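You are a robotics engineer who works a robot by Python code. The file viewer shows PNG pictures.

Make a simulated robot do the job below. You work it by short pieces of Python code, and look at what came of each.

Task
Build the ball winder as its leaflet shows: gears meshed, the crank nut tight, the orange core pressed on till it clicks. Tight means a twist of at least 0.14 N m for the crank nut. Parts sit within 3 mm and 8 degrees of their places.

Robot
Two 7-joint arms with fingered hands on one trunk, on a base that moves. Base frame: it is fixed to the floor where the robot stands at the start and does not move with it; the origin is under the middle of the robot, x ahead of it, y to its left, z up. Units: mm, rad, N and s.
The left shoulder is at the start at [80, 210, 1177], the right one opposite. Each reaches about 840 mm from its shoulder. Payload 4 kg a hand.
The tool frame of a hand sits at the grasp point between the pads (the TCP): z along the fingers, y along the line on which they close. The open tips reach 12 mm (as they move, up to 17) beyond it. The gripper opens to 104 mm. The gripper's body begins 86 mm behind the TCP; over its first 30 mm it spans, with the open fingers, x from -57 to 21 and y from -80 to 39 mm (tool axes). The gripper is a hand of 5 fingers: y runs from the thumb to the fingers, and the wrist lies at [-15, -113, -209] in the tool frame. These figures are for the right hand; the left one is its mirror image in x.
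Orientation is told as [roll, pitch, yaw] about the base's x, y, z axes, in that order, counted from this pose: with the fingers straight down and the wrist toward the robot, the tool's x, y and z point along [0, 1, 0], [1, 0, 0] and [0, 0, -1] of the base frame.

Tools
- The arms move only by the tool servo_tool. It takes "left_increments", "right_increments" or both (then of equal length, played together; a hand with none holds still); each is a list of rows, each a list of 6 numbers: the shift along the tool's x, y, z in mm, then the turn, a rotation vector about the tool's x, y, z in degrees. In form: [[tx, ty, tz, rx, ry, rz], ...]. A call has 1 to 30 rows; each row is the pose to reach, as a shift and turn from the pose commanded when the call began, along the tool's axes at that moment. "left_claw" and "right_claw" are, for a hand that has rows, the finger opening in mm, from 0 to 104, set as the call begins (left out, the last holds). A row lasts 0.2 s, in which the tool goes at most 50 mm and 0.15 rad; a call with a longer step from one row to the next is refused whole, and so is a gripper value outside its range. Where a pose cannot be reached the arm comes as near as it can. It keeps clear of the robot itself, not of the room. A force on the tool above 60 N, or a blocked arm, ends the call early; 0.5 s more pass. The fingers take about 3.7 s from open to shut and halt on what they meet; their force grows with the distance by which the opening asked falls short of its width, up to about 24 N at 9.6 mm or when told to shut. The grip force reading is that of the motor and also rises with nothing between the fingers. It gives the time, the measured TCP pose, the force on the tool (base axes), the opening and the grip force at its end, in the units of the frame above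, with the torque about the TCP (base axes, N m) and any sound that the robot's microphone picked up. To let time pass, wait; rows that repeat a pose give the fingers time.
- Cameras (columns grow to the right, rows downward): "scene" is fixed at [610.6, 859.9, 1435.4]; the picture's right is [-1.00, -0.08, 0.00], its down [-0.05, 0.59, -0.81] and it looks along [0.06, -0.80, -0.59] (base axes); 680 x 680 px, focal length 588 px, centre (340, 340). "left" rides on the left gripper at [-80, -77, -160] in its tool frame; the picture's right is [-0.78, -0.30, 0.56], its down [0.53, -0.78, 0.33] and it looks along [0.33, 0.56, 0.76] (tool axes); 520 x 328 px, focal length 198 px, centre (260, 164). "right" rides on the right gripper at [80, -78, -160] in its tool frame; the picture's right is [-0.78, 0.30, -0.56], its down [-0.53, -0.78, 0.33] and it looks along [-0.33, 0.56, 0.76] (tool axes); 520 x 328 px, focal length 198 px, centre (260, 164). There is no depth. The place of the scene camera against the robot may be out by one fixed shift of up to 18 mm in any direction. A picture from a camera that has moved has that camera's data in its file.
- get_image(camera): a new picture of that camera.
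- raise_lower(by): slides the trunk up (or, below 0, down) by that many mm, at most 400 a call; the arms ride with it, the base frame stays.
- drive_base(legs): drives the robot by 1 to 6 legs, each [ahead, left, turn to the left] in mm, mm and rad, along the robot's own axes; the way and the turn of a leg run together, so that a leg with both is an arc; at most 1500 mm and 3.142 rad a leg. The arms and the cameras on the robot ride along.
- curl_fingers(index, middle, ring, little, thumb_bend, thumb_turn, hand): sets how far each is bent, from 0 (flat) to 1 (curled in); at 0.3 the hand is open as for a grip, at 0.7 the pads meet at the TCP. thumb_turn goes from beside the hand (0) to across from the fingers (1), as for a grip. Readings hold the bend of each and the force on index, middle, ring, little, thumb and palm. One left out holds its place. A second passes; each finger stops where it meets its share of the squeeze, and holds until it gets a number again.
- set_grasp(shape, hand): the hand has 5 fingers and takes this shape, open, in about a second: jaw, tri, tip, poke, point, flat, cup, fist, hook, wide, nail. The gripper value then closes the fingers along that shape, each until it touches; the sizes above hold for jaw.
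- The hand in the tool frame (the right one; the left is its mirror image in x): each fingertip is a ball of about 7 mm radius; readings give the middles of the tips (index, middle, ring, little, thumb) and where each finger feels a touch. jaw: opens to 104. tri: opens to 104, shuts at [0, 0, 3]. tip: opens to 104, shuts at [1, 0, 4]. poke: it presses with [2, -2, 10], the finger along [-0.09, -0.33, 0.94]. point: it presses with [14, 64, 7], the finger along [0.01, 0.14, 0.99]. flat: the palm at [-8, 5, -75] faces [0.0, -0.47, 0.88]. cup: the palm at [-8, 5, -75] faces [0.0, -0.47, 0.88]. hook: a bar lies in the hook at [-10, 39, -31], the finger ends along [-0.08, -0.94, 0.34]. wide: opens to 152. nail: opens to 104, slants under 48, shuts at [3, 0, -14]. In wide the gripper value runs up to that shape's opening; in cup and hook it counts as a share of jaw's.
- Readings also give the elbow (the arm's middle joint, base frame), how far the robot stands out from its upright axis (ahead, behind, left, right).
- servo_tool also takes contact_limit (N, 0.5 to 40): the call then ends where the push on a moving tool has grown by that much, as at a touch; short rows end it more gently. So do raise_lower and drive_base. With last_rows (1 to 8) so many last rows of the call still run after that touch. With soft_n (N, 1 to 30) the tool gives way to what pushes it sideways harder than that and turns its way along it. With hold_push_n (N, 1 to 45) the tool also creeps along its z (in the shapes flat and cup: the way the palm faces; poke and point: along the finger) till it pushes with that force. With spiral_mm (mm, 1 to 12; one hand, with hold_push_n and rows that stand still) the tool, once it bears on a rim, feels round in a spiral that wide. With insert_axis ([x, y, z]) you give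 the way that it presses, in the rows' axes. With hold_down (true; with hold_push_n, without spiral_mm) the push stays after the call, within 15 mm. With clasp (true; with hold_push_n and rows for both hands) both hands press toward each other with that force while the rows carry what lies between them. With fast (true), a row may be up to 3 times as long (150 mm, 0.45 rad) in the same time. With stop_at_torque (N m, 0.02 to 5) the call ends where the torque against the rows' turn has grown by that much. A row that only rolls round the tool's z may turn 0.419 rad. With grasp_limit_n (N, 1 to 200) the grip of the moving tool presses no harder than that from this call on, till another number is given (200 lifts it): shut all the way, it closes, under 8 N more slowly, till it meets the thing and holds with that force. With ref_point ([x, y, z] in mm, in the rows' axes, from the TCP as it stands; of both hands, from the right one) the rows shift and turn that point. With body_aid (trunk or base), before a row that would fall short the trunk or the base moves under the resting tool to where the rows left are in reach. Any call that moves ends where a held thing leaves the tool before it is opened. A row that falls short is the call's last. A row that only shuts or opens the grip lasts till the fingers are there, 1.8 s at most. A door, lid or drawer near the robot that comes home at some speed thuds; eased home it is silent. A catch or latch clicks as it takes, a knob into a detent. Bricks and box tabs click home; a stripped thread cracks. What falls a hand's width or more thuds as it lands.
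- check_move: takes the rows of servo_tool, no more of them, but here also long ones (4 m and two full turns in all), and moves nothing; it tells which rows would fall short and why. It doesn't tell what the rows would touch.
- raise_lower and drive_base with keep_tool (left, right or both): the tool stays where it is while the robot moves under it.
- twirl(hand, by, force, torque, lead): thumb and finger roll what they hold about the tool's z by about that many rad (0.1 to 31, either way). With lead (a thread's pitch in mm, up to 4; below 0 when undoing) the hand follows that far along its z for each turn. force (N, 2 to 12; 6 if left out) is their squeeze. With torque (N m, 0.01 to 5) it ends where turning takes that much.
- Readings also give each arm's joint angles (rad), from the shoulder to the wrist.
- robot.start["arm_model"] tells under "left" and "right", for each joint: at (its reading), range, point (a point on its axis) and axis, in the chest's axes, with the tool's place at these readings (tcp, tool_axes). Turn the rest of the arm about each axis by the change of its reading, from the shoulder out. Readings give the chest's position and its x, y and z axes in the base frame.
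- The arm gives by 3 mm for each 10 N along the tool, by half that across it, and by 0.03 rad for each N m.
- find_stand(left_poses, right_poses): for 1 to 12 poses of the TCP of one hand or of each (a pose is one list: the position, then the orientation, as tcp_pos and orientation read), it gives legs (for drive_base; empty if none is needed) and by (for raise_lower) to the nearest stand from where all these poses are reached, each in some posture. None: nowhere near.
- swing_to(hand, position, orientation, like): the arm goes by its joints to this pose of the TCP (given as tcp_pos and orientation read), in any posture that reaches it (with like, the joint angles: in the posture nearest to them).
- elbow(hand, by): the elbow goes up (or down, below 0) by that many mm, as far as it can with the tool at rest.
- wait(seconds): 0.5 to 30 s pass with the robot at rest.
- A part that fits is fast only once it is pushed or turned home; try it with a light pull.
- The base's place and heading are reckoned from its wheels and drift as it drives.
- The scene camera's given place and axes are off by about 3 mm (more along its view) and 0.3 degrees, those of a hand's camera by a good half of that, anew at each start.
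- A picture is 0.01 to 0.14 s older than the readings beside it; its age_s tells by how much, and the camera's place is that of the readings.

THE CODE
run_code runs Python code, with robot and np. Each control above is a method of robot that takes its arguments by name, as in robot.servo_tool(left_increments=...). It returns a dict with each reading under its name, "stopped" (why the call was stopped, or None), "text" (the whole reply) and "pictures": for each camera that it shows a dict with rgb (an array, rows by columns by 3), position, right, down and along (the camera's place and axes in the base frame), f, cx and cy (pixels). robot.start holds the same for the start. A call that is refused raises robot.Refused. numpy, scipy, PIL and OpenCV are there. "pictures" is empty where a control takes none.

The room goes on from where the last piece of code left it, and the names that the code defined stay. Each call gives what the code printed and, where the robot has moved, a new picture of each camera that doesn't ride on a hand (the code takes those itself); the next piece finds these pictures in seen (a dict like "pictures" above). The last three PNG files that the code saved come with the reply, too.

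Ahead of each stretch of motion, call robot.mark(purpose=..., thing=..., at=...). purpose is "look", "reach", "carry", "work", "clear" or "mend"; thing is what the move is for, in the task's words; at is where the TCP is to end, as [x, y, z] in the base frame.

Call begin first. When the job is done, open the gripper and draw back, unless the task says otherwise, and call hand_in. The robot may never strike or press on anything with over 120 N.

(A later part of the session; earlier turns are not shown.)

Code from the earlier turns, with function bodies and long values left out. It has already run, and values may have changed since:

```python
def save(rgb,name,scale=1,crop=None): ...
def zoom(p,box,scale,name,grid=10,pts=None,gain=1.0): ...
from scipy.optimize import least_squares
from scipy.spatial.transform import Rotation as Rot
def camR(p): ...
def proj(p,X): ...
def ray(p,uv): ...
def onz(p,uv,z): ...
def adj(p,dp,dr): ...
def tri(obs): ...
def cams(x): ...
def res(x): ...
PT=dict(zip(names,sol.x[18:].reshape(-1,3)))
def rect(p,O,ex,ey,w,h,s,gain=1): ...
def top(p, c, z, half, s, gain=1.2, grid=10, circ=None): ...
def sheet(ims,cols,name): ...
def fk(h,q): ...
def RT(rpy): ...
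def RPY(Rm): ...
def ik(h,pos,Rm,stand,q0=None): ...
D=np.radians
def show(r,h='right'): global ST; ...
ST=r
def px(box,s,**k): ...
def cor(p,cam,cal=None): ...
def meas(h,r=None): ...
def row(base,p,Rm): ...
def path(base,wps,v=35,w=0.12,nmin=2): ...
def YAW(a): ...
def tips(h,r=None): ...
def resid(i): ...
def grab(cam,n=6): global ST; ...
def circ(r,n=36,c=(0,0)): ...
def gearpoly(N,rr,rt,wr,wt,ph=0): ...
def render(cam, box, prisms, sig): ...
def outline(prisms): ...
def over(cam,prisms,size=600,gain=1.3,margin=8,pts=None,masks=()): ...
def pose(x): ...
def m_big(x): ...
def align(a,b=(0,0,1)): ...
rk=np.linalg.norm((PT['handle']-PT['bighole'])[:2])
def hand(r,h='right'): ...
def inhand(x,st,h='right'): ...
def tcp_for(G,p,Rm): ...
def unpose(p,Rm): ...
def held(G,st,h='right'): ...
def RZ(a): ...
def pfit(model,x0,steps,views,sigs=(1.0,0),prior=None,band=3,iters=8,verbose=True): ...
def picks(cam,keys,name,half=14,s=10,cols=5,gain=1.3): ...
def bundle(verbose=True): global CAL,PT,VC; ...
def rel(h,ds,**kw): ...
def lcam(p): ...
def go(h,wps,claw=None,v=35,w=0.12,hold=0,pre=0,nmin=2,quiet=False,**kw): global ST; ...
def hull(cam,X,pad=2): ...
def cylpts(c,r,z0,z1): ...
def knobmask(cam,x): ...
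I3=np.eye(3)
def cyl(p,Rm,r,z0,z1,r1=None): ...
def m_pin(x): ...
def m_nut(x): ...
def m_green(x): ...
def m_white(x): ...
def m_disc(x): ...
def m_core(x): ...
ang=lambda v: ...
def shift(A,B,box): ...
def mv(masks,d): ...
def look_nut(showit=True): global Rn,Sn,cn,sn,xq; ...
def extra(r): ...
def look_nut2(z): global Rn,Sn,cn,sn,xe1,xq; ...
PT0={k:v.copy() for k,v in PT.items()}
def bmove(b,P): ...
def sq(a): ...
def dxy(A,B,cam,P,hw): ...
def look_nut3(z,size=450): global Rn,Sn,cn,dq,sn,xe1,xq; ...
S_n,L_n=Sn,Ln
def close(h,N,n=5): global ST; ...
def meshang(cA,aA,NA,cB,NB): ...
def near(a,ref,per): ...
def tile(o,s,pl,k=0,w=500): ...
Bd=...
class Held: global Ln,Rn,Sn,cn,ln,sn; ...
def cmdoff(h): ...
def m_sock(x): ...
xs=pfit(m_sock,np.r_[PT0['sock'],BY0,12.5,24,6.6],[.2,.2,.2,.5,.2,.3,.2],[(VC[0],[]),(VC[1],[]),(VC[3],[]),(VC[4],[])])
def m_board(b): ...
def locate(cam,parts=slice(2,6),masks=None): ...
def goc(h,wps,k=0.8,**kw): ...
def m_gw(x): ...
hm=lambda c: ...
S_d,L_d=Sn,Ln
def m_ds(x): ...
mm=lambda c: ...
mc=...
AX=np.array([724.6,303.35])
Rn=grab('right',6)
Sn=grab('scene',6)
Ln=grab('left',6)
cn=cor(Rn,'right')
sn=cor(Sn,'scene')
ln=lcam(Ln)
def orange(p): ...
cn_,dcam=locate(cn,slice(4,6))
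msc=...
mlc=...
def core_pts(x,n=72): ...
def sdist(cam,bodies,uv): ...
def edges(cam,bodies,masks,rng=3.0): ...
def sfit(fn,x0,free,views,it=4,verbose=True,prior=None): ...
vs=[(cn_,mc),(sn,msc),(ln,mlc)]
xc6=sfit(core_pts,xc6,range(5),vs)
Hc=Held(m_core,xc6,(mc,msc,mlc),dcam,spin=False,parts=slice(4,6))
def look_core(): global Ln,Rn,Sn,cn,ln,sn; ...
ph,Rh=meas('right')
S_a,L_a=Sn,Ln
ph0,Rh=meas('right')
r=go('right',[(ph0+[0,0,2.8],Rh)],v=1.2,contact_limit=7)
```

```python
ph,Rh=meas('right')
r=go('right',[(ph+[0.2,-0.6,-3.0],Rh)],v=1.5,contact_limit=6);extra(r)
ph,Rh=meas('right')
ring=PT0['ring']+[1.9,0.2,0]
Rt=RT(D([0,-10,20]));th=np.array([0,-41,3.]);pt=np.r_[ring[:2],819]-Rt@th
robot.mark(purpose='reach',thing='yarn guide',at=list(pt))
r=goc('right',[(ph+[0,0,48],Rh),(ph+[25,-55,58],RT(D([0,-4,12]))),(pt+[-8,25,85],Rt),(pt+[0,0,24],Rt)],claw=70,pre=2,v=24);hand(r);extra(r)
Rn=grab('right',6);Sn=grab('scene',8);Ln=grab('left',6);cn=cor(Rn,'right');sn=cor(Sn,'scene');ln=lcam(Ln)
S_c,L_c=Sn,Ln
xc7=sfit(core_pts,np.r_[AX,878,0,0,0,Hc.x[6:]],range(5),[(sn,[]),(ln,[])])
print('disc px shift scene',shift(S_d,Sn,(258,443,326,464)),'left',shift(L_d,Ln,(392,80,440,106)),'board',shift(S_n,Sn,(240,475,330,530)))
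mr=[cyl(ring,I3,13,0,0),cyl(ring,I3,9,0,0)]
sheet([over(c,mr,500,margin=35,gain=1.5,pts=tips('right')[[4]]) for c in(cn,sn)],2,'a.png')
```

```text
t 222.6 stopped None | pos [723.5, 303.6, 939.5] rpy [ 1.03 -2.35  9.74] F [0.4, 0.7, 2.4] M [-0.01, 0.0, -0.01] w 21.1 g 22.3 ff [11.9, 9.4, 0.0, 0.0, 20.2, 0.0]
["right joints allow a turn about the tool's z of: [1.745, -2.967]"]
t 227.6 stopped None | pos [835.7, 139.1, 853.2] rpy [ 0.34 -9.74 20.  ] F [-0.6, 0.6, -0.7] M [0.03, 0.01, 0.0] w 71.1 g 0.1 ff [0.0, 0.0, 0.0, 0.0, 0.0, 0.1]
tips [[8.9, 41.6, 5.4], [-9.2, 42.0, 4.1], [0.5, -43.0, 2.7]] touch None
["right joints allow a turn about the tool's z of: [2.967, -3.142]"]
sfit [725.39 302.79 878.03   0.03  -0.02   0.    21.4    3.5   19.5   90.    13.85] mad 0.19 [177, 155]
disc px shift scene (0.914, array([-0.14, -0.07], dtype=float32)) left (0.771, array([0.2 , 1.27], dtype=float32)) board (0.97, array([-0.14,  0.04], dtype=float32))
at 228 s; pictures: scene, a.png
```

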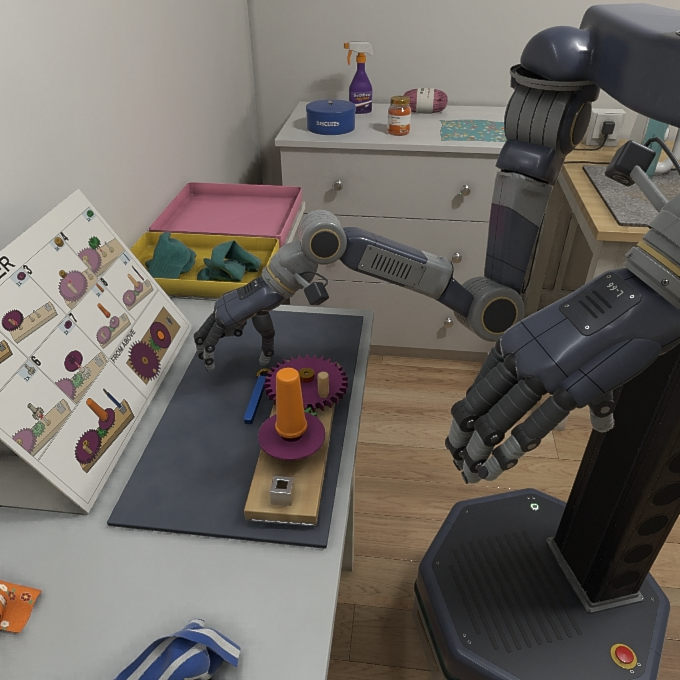

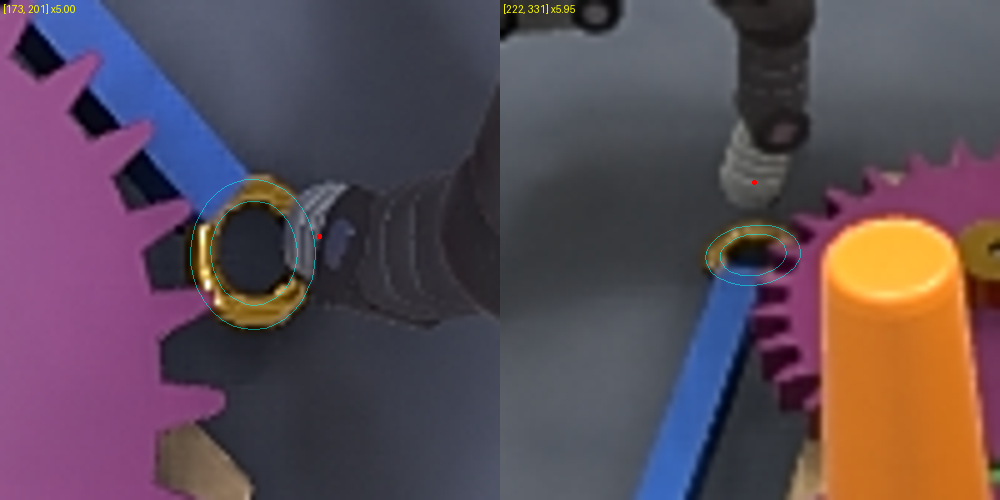

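```python
ph,Rh=meas('right');tt=tips('right')[4];print(tt)
robot.mark(purpose='work',thing='yarn guide',at=list(ph+[44,-40,-24]))
r=goc('right',[(ph+np.array([798.2,124.2,819.6])-tt,Rh)],v=6,contact_limit=2.5);hand(r);print(tips('right')[4])
if tips('right')[4][2]<822.5:
    r=rel('right',[(43,-39,0)],v=9);hand(r)
Rn=grab('right',6);Sn=grab('scene',6);cn=cor(Rn,'right');sn=cor(Sn,'scene')
ring1=np.r_[tips('right')[4][:2],817.5];mr=[cyl(ring1,I3,13,0,0)]
sheet([over(c,mr,500,margin=60,gain=1.5) for c in(cn,sn)],2,'a.png')
```

```text
[796.13 125.25 843.27]
t 229.3 stopped None | pos [837.6, 138.6, 829.4] rpy [ 0.23 -9.85 20.  ] F [1.0, -0.3, 1.1] M [-0.03, 0.04, -0.03] w 71.0 g 0.0 ff [0.1, 0.0, 0.1, 0.1, 1.9, 0.0]
tips [[8.9, 41.6, 5.4], [-9.2, 42.0, 4.1], [0.5, -43.0, 2.7]] touch [None, None, None, None, [1.5, -46.7, 6.1]]
[798.05 124.75 819.38]
t 231.5 stopped None | pos [881.1, 99.8, 828.6] rpy [ 0.29 -9.74 20.05] F [-0.3, 0.7, 0.8] M [-0.02, 0.01, -0.01] w 70.4 g 0.1 ff [0.0, 0.0, 0.0, 0.0, 1.6, 0.1]
tips [[8.9, 41.6, 5.4], [-9.2, 42.0, 4.1], [0.5, -43.0, 2.7]] touch [None, None, None, None, [0.7, -43.5, 7.1]]
at 232 s; pictures: scene, a.png
```

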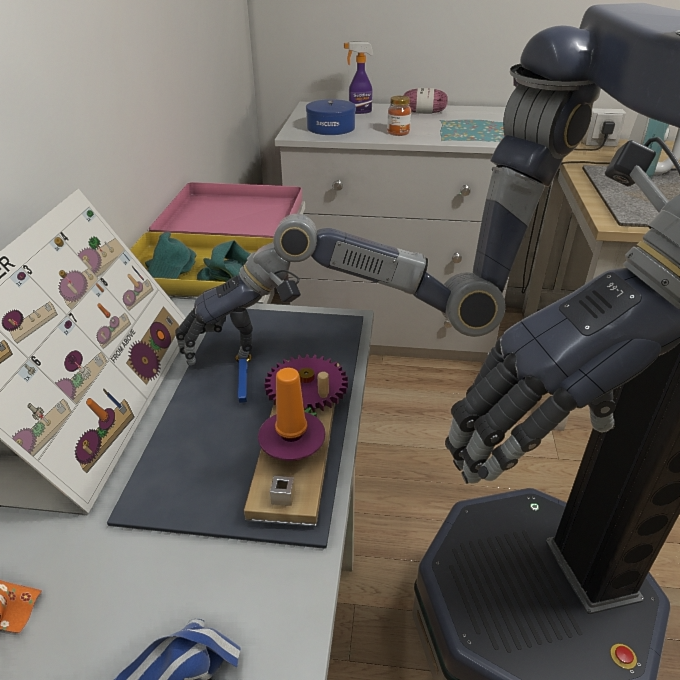

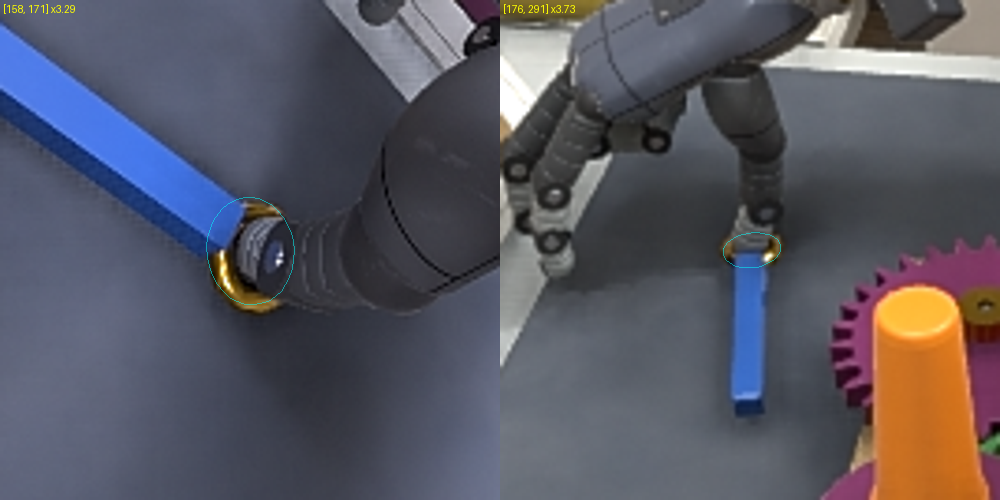

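```python
# guide frame: origin at foot centre, z along the bar to the ring, y = ring's axis, x across
RLIE=Rot.from_euler('x',90,degrees=True).as_matrix()   # z -> -Y, y -> +Z
def bar_box(p,Rm,L=100,w=6): return p+np.array([[a,b,c] for a in(-w,w) for b in(-w,w) for c in(0,L)])@Rm.T
def lie(x): 
    p,Rm=pose(x);return p,Rm@RLIE
f0=onz(sn,(176+247/3.73,291+399/3.73),823.3);print(f0,ring1)
x0=np.r_[f0[:2],817.3,0,0,ang(f0-ring1)-90,100,6]
xl=sfit(lambda x:[bar_box(*lie(x),x[6],x[7])],x0,[0,1,2,5,6,7],[(cn,[hull(cn,cylpts(ring1,12,817,819))]),(sn,[])])
pl,Rl=lie(xl);print(pl+Rl[:,2]*112)
SG=66
Rpick=RT(D([0,-1.5,xl[5]]));ppick=pl+Rl[:,2]*SG;ppick[2]=821.7;print(ppick)
SOCK=bmove(Bd,xs[:3])+[0.15,0,0];SY=xs[3]+Bd[3];print(SOCK,SY)
Gb=(Rpick.T@(pl-ppick),Rpick.T@Rl)
Tp=tcp_for(Gb,SOCK+[0,0,8],RZ(SY));print(Tp[0],np.degrees(RPY(Tp[1])))
bl_=meas('left')
seq=[((740,240,1050),YAW(17)),(ppick+[0,10,110],Rpick),(ppick,Rpick),(ppick+[0,0,70],Rpick),((835,290,950),RT(D([-45,0,8]))),((800,390,960),RT(D([-85,0,0]))),Tp,(Tp[0]-[0,0,32],Tp[1])]
print(robot.check_move(left_increments=[row(bl_,*w) for w in seq])['text'])
q=ST['left_joint angles']
for w in seq:
    q,e,m,el=ik('left',w[0],w[1],(237.5,105,0.295,0),q);print(q,round(e,1),el)
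```

```text
[820.55 192.09 823.3 ] [841.54  85.91 817.5 ]
sfit [821.73 192.41 816.18   0.     0.    10.41  99.37   6.09] mad 0.1 [277, 99]
[841.98  82.25 816.18]
[833.66 127.5  821.7 ]
[726.45 383.46 857.51] -0.9981946906737686
[726.55 388.97 931.51] [-90.    0.    0.5]
every row is in reach
left fingertips at the last pose, as now bent (base frame): [[784.0, 386.0, 906.0], [785.0, 385.0, 889.0], [786.0, 389.0, 872.0], [783.0, 408.0, 857.0], [667.0, 386.0, 900.0]]
[ 0.22  1.69 -1.4   1.57  1.07 -1.59  1.31] 0.0 [ 500.8   490.12 1210.75]
[-0.2   1.34 -1.32  1.03  0.65 -1.35  1.12] 0.0 [ 538.85  374.08 1104.29]
[-0.3   1.06 -1.13  0.88  0.33 -1.19  1.09] 0.0 [ 508.97  342.55 1022.97]
[-0.28  1.17 -1.12  0.98  0.41 -1.33  1.05] 0.0 [ 523.42  350.3  1051.68]
[ 0.43  0.96 -0.95  1.23  1.19 -0.95  0.52] 0.0 [419.21 498.23 995.6 ]
[ 0.37  0.85 -0.29  0.67  1.73 -1.4  -0.11] 0.0 [415.14 462.68 964.31]
[ 0.6   0.61 -0.49  0.94  1.86 -1.42 -0.08] 0.0 [342.06 455.95 920.53]
[ 0.56  0.61 -0.44  0.82  1.85 -1.45 -0.18] 0.0 [347.48 450.25 919.71]
at 232 s; pictures: scene
```

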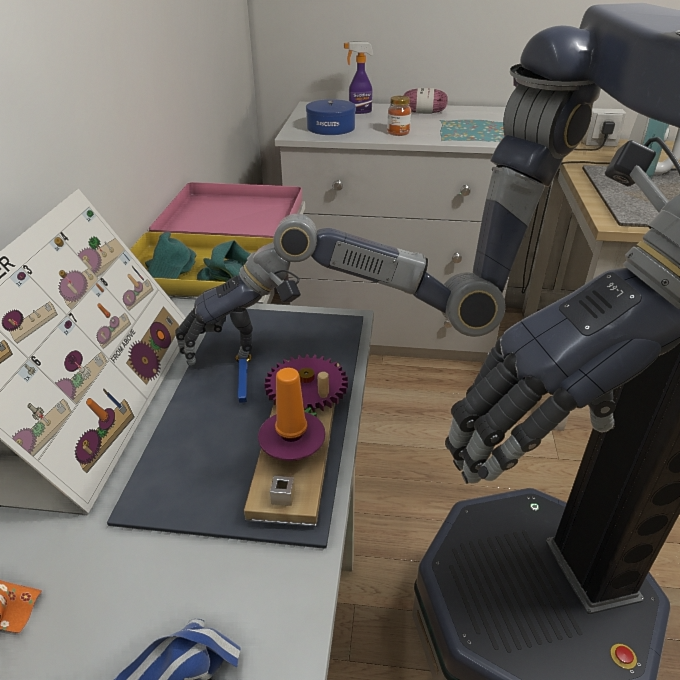

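```python
robot.mark(purpose='reach',thing='yarn guide',at=list(ppick))
r=robot.set_grasp(shape='tri',hand='left');show(r,'left');print(r['left_fingertips'])
ph,Rh=meas('right')
rr=path((ph,Rh),[(ph+[0,0,30],Rh),(ph+[-25,-70,110],Rh),((740,-170,1010),YAW(10))],v=30)
rl=path(meas('left'),[((735,270,1055),YAW(15)),(ppick+[-8,22,140],Rpick),(ppick+[0,0,30],Rpick)],v=32)
print(len(rr),len(rl));n=max(len(rr),len(rl));rr+=[rr[-1]]*(n-len(rr));rl+=[rl[-1]]*(n-len(rl))
ck=robot.check_move(left_increments=rl,right_increments=rr)['text'];print(ck.split('\n')[0])
if ck.startswith('every'):
    r=robot.servo_tool(left_increments=rl,right_increments=rr,left_claw=28);show(r,'left');hand(r,'left');show(r);extra(r);print(r['left_joint angles'],r['left_elbow'])
def lc(p):
    q=cor(p,'left');q['sig']=0.9;return q
Ln=grab('left',6);Sn=grab('scene',6);ln=lc(Ln);sn=cor(Sn,'scene')
def m_bar(p,Rm): return [(p,Rm,sq(6),sq(6),0,100),(p+Rm[:,2]*112,Rm@RLIE.T,circ(13),circ(13),0,0)]
sheet([over(c,m_bar(pl,Rl),600,margin=20,gain=1.4,pts=tips('left')[[0,1,4]]) for c in(ln,sn)],2,'a.png')
```

```text
t 232.5 stopped None | pos [494.7, 526.8, 1106.9] rpy [-0.23  0.17 16.96] F [0.0, -0.4, 0.3] M [-0.01, 0.0, -0.02] w 101.9 g 0.0 ff [0.1, 0.1, 0.1, 0.0, 0.0, 0.1]
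[[-8.3, 57.8, 3.4], [8.9, 59.9, 4.1], [24.8, -8.6, -50.5], [36.0, -10.1, -55.4], [-0.3, -59.5, 1.9]]
15 23
every row is in reach
t 238.3 stopped None | pos [833.3, 126.6, 851.9] rpy [ 0.17 -1.43 10.37] F [-0.2, -0.7, 0.1] M [0.0, -0.02, 0.01] w 27.0 g 0.0 ff [0.0, 0.0, 0.0, 0.1, 0.0, 0.0]
tips [[-9.1, 21.3, 3.6], [8.5, 20.9, 4.2], [0.4, -21.7, 2.3]] touch None
t 238.3 stopped None | pos [741.3, -169.0, 1010.9] rpy [ 0.23 -0.06 10.37] F [-0.8, -0.2, 0.2] M [-0.03, -0.01, 0.02] w 70.9 g 0.1 ff [0.0, 0.1, 0.0, 0.0, 0.0, 0.0]
["left joints allow a turn about the tool's z of: [1.571, -0.175]", "right joints allow a turn about the tool's z of: [3.84, -1.92]"]
[-0.241, 1.333, -1.607, 0.944, 0.742, -1.145, 1.292] [543.2, 367.4, 1106.6]
at 238 s; pictures: scene, a.png
```

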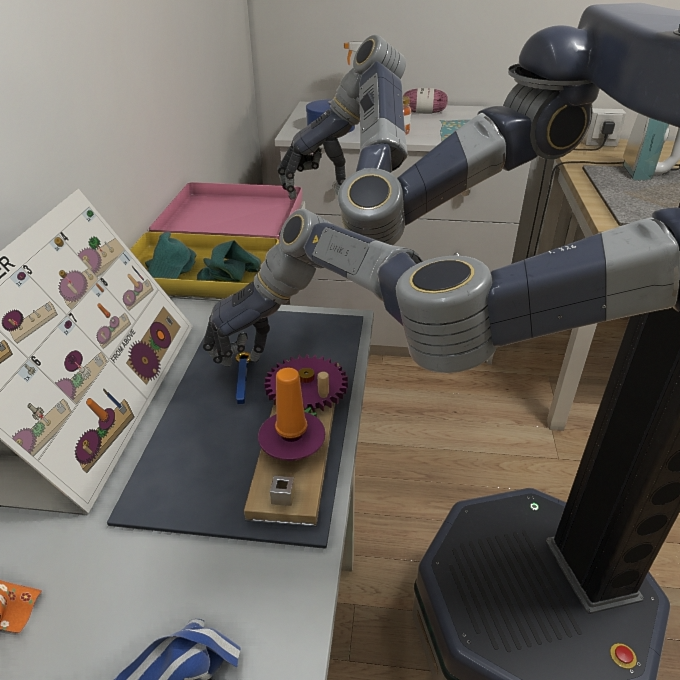

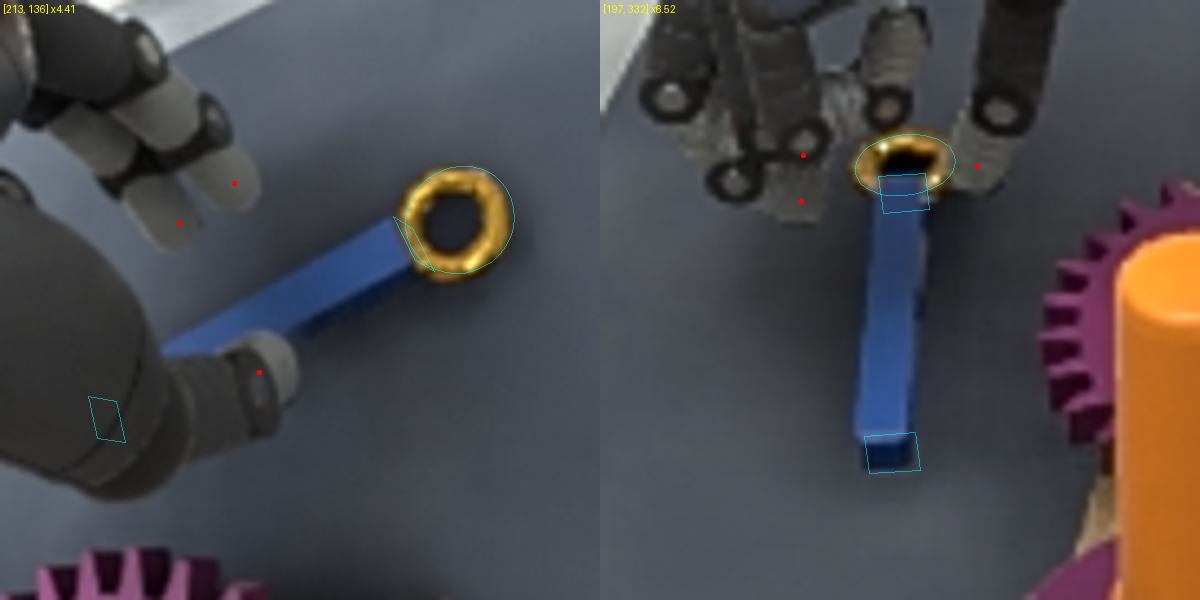

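```python
mlb=[tile((213,136),4.41,[(0,200),(100,240),(165,352),(235,335),(270,325),(302,355),(300,420),(100,520),(0,500)],0,600),hull(ln,cylpts(pl+Rl[:,2]*111,13,815,818),1)]
msb=[hull(sn,cylpts(pl+Rl[:,2]*111,13,815,818),1)]
fb=lambda x:[bar_box(*lie(x),x[6],x[7])]
xl2=sfit(fb,np.r_[xl[0]+2.5,xl[1:5],xl[5]-1.4,100,6.05],[0,1,5],[(sn,msb)])
xl3=sfit(fb,xl2,[0,5],[(ln,mlb)])
pl,Rl=lie(xl2);print(pl+Rl[:,2]*SG);p3,R3_=lie(xl3);print(p3+R3_[:,2]*SG)
rc=tri([(ln,(213+452/4.41,136+224/4.41)),(sn,(197+304/6.52,332+164/6.52))]);print('ring',rc,Rl.T@(rc-pl))
Rpick=RT(D([0,-2,(xl2[5]+xl3[5])/2]));ppick=(pl+Rl[:,2]*SG+p3+R3_[:,2]*SG)/2;ppick[2]=820.3
r=goc('left',[(ppick+[0,0,8],Rpick),(ppick,Rpick)],v=6,claw=22,contact_limit=3);hand(r,'left')
```

```text
sfit [824.37 191.38 816.18   0.     0.     9.25 100.     6.05] mad 0.25 [87]
sfit [823.98 191.38 816.18   0.     0.     9.27 100.     6.05] mad 0.04 [61]
[834.98 126.24 816.18]
[834.61 126.24 816.18]
ring [841.35  83.67 817.38] [ -0.55   1.2  109.04]
t 240.4 stopped None | pos [834.9, 126.7, 820.9] rpy [ 0.4  -1.83  9.51] F [-0.4, 0.4, 2.2] M [0.0, 0.04, 0.0] w 18.1 g 0.1 ff [0.0, 0.0, 0.0, 0.0, 1.6, 0.0]
tips [[-8.5, 18.2, 4.2], [9.3, 18.2, 3.2], [2.1, -18.8, 3.8]] touch [None, None, None, None, [-3.8, -22.2, 13.9]]
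at 240 s; pictures: scene
```

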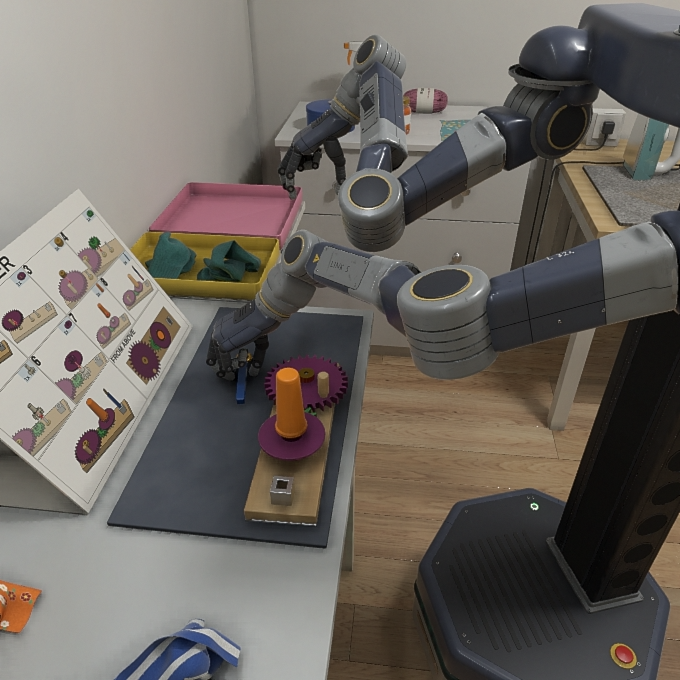

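```python
r=close('left',10,5)
if min(r['left_finger forces'][i] for i in(0,1,4))>0.8:
    ph,Rh=meas('left');Gb=(Rh.T@(pl-ph),Rh.T@Rl)
    robot.mark(purpose='carry',thing='yarn guide',at=[726.5,387,902])
    r=go('left',[(ph+[0,0,25],Rh),(ph+[3,8,60],Rh)],v=9);hand(r,'left')
Ln=grab('left',6);Sn=grab('scene',6);ln=lc(Ln);sn=cor(Sn,'scene')
def barnow(G):
    ph,Rh=meas('left');return ph+Rh@G[0],Rh@G[1]
def m_bar(p,Rm): return [(p,Rm,sq(6),sq(6),0,100),(p+Rm[:,2]*110,Rm@RLIE.T,circ(13),circ(13),0,0)]
sheet([over(c,m_bar(*barnow(Gb)),600,margin=15,gain=1.5,pts=tips('left')[[0,1,4]]) for c in(ln,sn)],2,'a.png')
```

```text
t 242.2 stopped None | pos [835.5, 126.4, 820.7] rpy [ 0.29 -1.72  9.51] F [-0.6, -0.5, 0.9] M [-0.03, 0.0, 0.02] w 6.5 g 9.3 ff [5.6, 4.5, 0.0, 0.1, 11.2, 0.0]
tips [[-9.7, 8.3, 4.3], [9.1, 9.4, 4.0], [0.4, -12.9, 2.1]] touch [[-9.3, 4.1, 4.2], [9.9, 3.3, 4.4], None, None, [-0.4, -9.3, 4.3]]
t 244.3 stopped None | pos [837.2, 134.1, 880.5] rpy [ 0.29 -1.83  9.51] F [-1.1, -0.6, -0.4] M [0.0, 0.01, -0.03] w 6.5 g 9.8 ff [5.8, 4.6, 0.1, 0.0, 10.3, 0.0]
tips [[-9.7, 8.3, 4.3], [9.1, 9.4, 4.0], [0.4, -12.9, 2.1]] touch [[-9.1, 4.0, 4.0], [9.2, 3.5, 3.7], None, None, [-0.1, -8.0, 3.4]]
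at 244 s; pictures: scene, a.png
```

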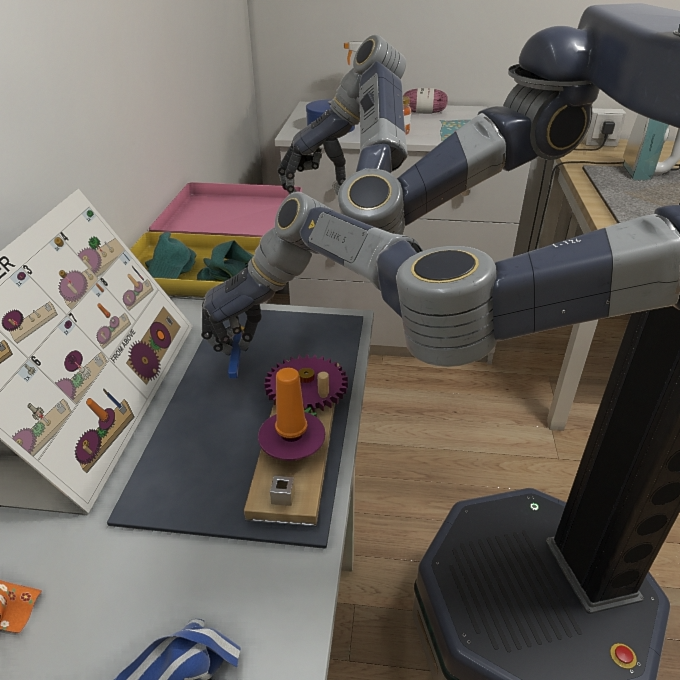

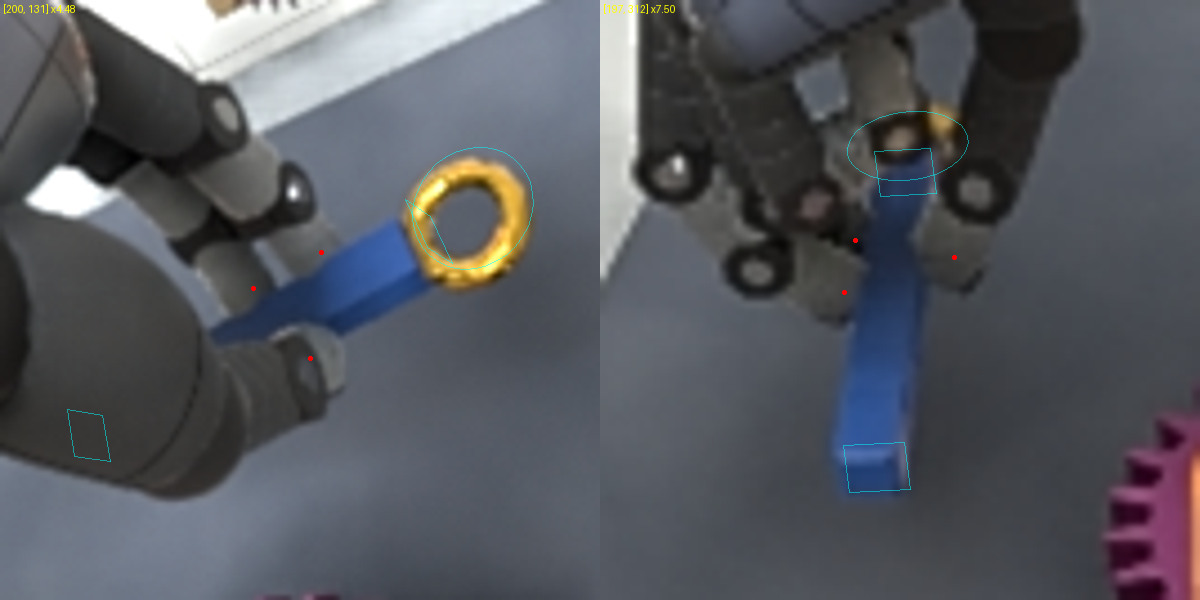

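```python
def guide(p,Rm,g):
    L_,w,rc_,ro=g;a=np.arange(36)*np.pi/18
    rg=np.vstack([np.c_[(ro-2.2+2.2*np.cos(b))*np.cos(a),np.full(36,2.2*np.sin(b)),rc_+(ro-2.2+2.2*np.cos(b))*np.sin(a)] for b in D([-90,-45,0,45,90])])
    return [bar_box(p,Rm,L_,w),p+rg@Rm.T]
xg0=sfit(lambda x:guide(*lie(x),x[6:]),np.r_[800,236,817,0,0,-2,100,6,110.5,13],[0,1,2,5,7,8,9],[(VC[0],[]),(VC[1],[]),(VC[5],[]),(VC[3],[[(215,250),(260,240),(260,290),(215,290)]])])
GD=xg0[6:]
mlb=[tile((200,131),4.48,[(0,200),(130,230),(214,335),(270,335),(300,320),(335,332),(352,360),(330,425),(150,520),(0,500)],0,600)]
msb=[tile((197,312),7.5,[(800,60),(990,60),(990,290),(925,292),(915,240),(865,255),(850,322),(800,330)],1,600)]
pb,Rb_=barnow(Gb)
def dpose(x,p,Rm,c=66):
    Rn_=Rm@Rot.from_rotvec(D(x[3:6])).as_matrix();return p+Rm[:,2]*c+x[:3]-Rn_[:,2]*c,Rn_
dx=sfit(lambda x:guide(*dpose(x,pb,Rb_),GD),[-1.5,0.5,0,0,-2,0],range(6),[(ln,mlb),(sn,msb)],prior=np.array([3,3,1.5,3,3,4]))
pb,Rb_=dpose(dx,pb,Rb_);ph,Rh=meas('left');Gb=(Rh.T@(pb-ph),Rh.T@Rb_);print(Gb[0],Gb[0]+66*Gb[1][:,2])
Tp=tcp_for(Gb,SOCK+[0,0,12],RZ(SY));print(Tp[0],np.degrees(RPY(Tp[1])))
wps=[((838,215,930),RT(D([-25,0,9]))),((825,335,960),RT(D([-65,0,4]))),(Tp[0]+[45,6,18],Tp[1]),Tp]
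rows=path((ph,Rh),wps,v=22,w=0.11);print(len(rows),robot.check_move(left_increments=rows)['text'])
sheet([over(c,m_bar(pb,Rb_),500,margin=10,gain=1.5) for c in(ln,sn)],2,'a.png')
```

```text
sfit [801.61 234.96 816.68   0.     0.    -2.69 100.     5.98 110.47  11.88] mad 0.17 [133, 143, 287, 78]
sfit [ 1.53  5.05 -7.6   8.87  1.08 -0.58] mad 0.27 [140, 56]
[69.85  0.84  2.31] [ 4.6   1.42 12.19]
[724.71 396.16 938.22] [-98.61  -0.51   1.32]
21 every row is in reach
left fingertips at the last pose, as now bent (base frame): [[734.0, 395.0, 946.0], [735.0, 392.0, 928.0], [720.0, 458.0, 901.0], [720.0, 462.0, 889.0], [713.0, 394.0, 936.0]]
at 244 s; pictures: scene, a.png
```

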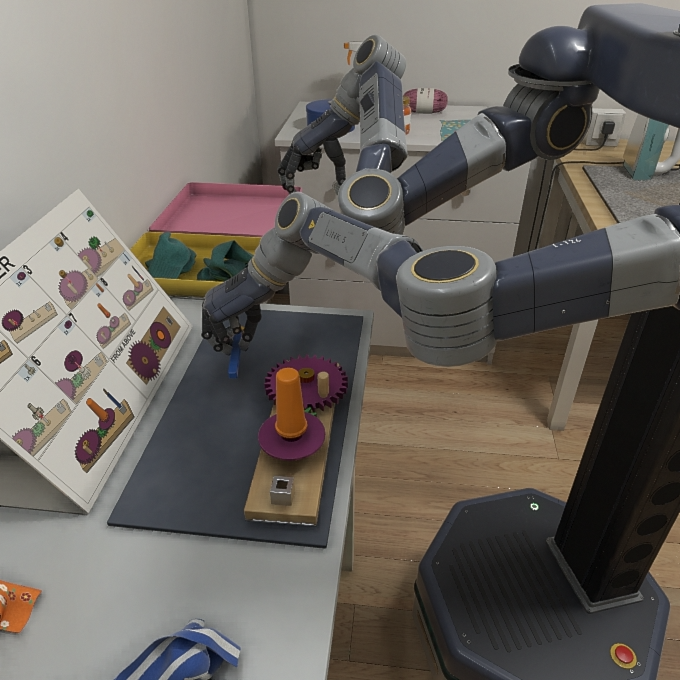

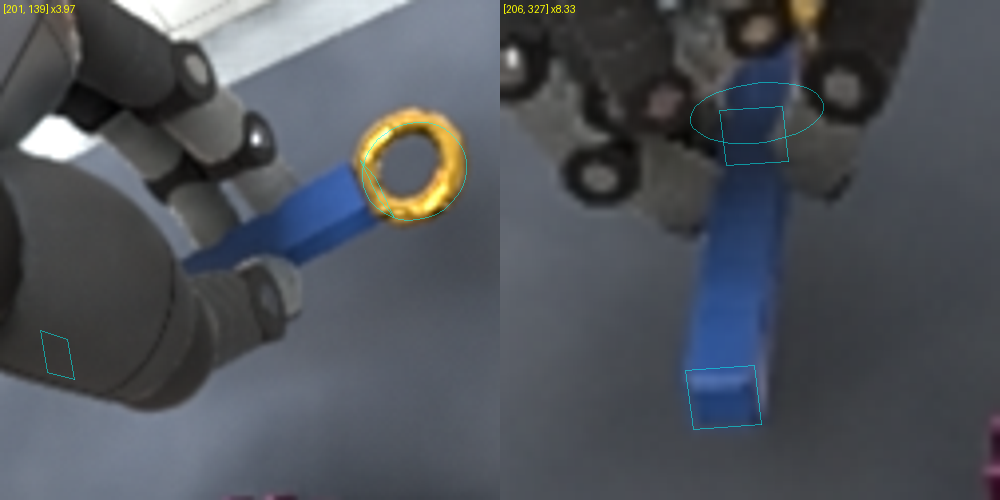

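```python
ph,Rh=meas('left')
RN=np.array([[0,0,-1],[1,0,0],[0,-1,0.]])   # guide axes in the tool frame (nominal)
def Gof(x): 
    Rm=RN@Rot.from_rotvec(D(x[3:6])).as_matrix();return np.array(x[:3])-66*Rm[:,2],Rm
def gfit(x0,pts,views,prior,it=3,st=None):
    ph,Rh=meas('left',st);x=np.array(x0,float)
    def W(x):
        G=Gof(x);return ph+Rh@G[0],Rh@G[1]
    for i in range(it):
        Es=[edges(c,[bar_box(*W(x))],m,2.2) if i else np.zeros((0,2)) for c,m in views]
        def f(x):
            p,Rm=W(x);o=[(proj(c,p+Rm@X)-uv)/0.3 for c,X,uv in pts]+[(x-x0)/prior]
            o+=[sdist(c,[bar_box(p,Rm)],E)/1.2 for (c,m),E in zip(views,Es) if len(E)]
            return np.concatenate(o)
        s=least_squares(f,x,loss='soft_l1');x=s.x
    print('gfit',x,'res',s.fun[:2*len(pts)]*0.3,[len(E) for E in Es]);return x
mring=[(304.7+16*np.cos(a),181+17*np.sin(a)) for a in np.arange(12)*np.pi/6]
gx=gfit([0,-2.2,4.4,0,0,-1.5],[(ln,[0,0,110.5],(304.7,181.0)),(sn,[0,0,0],(232.7,375.2))],[(ln,mlb+[mring]),(sn,msb)],np.array([1.5,.7,.7,3,3,3]))
Gb=Gof(gx);pb,Rb_=barnow(Gb)
sheet([over(c,m_bar(pb,Rb_),450,margin=10,gain=1.5) for c in(ln,sn)],2,'a.png')
Tp=tcp_for(Gb,SOCK+[0,0,12],RZ(SY));print(Tp[0],np.degrees(RPY(Tp[1])))
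if abs(gx[3:]).max()<5 and abs(gx[0])<4:
    r=goc('left',[((838,215,930),RT(D([-25,0,9]))),((825,335,960),RT(D([-65,0,4]))),(Tp[0]+[45,6,18],Tp[1]),Tp],v=22,w=0.11);hand(r,'left');print(r['left_joint angles'],r['left_elbow'])
    Ln=grab('left',8);Sn=grab('scene',8);ln=lc(Ln);sn=cor(Sn,'scene')
    sheet([over(c,m_bar(*barnow(Gb))+m_board(Bd)[4:],700,margin=18,gain=1.5) for c in(ln,sn)],2,'b.png')
    zoom(Ln,(0,0,520,328),2,'c.png',grid=50,pts=[proj(ln,PT[k]) for k in('sock','bc1','bc2','bc3','bc4','p1')])
```

```text
gfit [ 2.1  -1.94  4.53 -0.24 -2.95  2.34] res [ 0.35  0.25 -0.09  0.  ] [62, 57]
[728.75 387.86 937.52] [-89.82   2.96  -3.33]
t 249.2 stopped None | pos [730.9, 388.4, 936.3] rpy [-90.24   2.58  -3.67] F [-0.1, 0.8, -0.1] M [0.02, -0.03, -0.03] w 6.0 g 10.5 ff [5.9, 4.5, 0.1, 0.0, 10.3, 0.0]
tips [[-8.0, 8.8, 4.4], [9.1, 9.4, 4.0], [0.4, -12.9, 2.1]] touch [[-8.3, 4.2, 3.4], [9.2, 4.4, 3.8], None, None, [0.8, -8.4, 3.8]]
[0.721, 0.763, -0.892, 0.874, 2.149, -1.358, -0.094] [345.9, 505.7, 951.9]
at 249 s; pictures: scene, a.png, b.png, c.png
```

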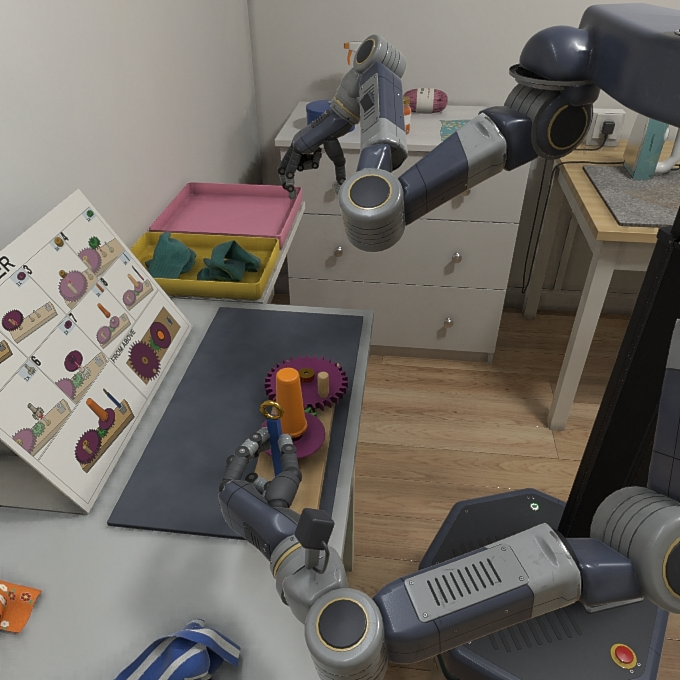

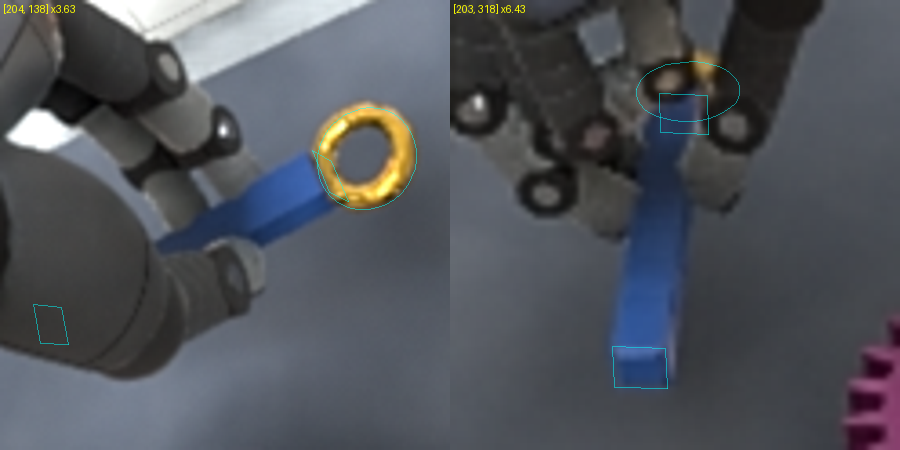

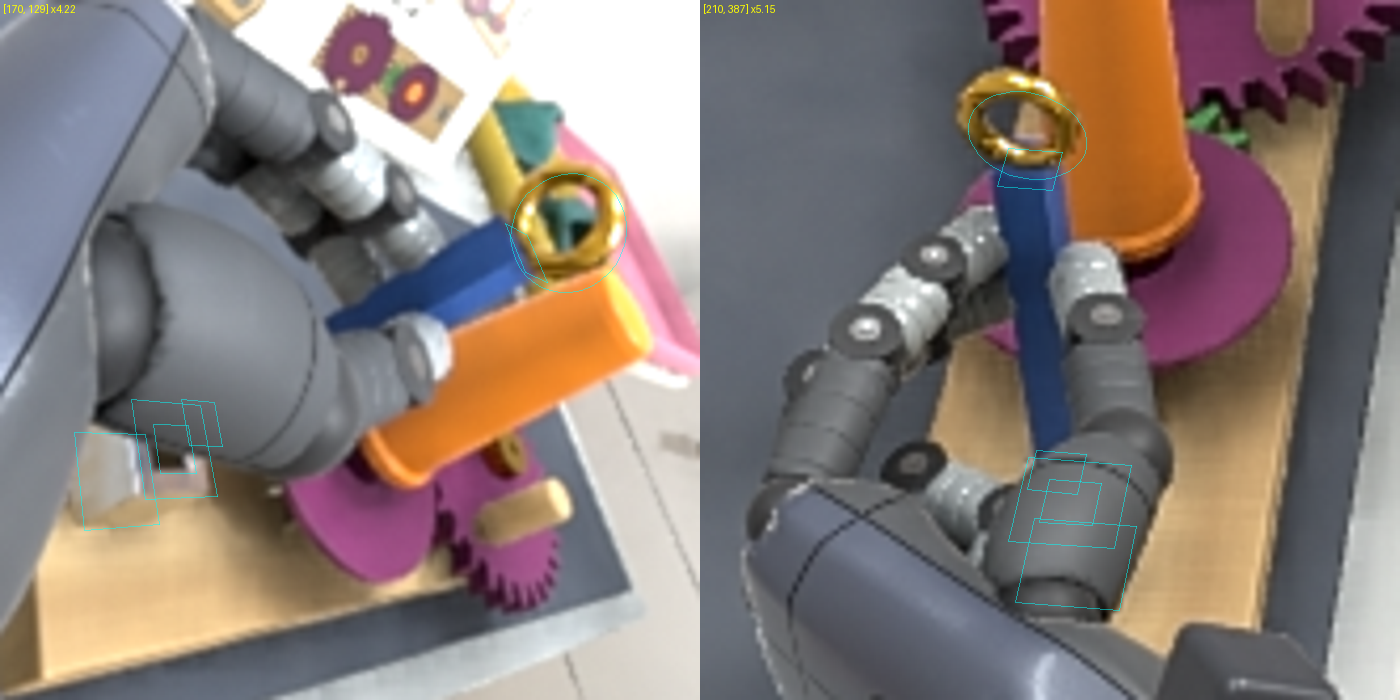

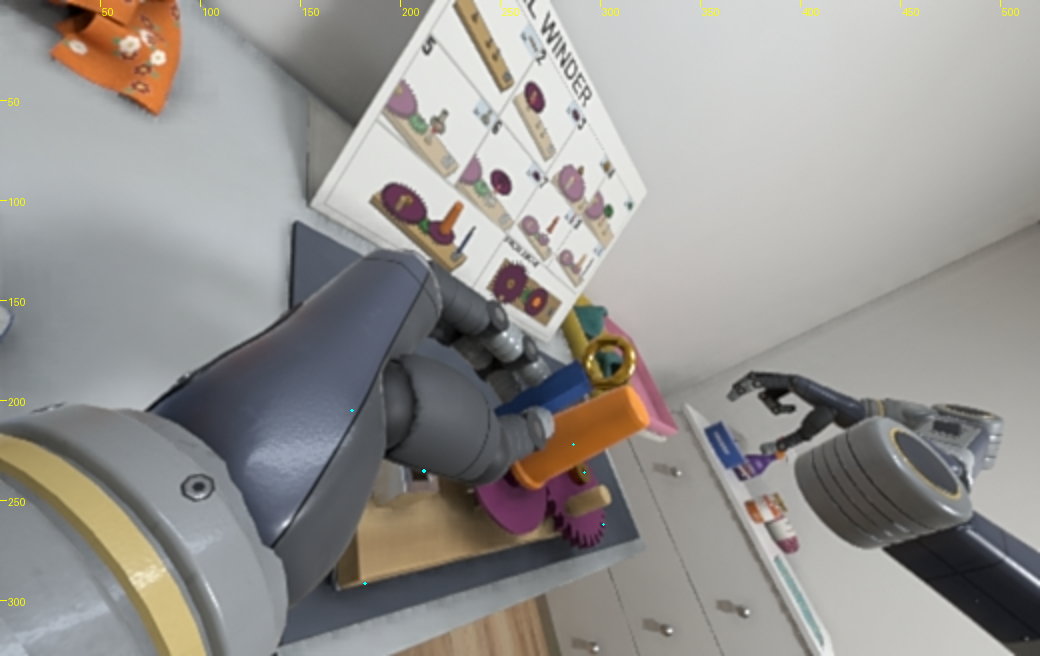

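```python
PT['knob']=np.r_[PT['w1'][:2]+rk*np.array([np.cos(D(131.8)),np.sin(D(131.8))]),850.6+39.3];PT['nutT']=np.r_[PT['w1'][:2],864.3]
SC=[SOCK+RZ(SY)@[a*12.73,b*12.73,0] for a,b in((-1,-1),(-1,1))]+[SOCK+RZ(SY)@[a*6.45,b*6.45,0] for a,b in((-1,-1),(-1,1))]
zoom(Ln,(170,160,335,300),8.5,'a.png',gain=1.25,pts=[proj(ln,v) for v in SC+[PT[k] for k in('knob','nutT','bc4')]])
zoom(Sn,(245,392,305,482),10,'b.png',gain=1.5)
```

```text
at 249 s; pictures: a.png, b.png
```

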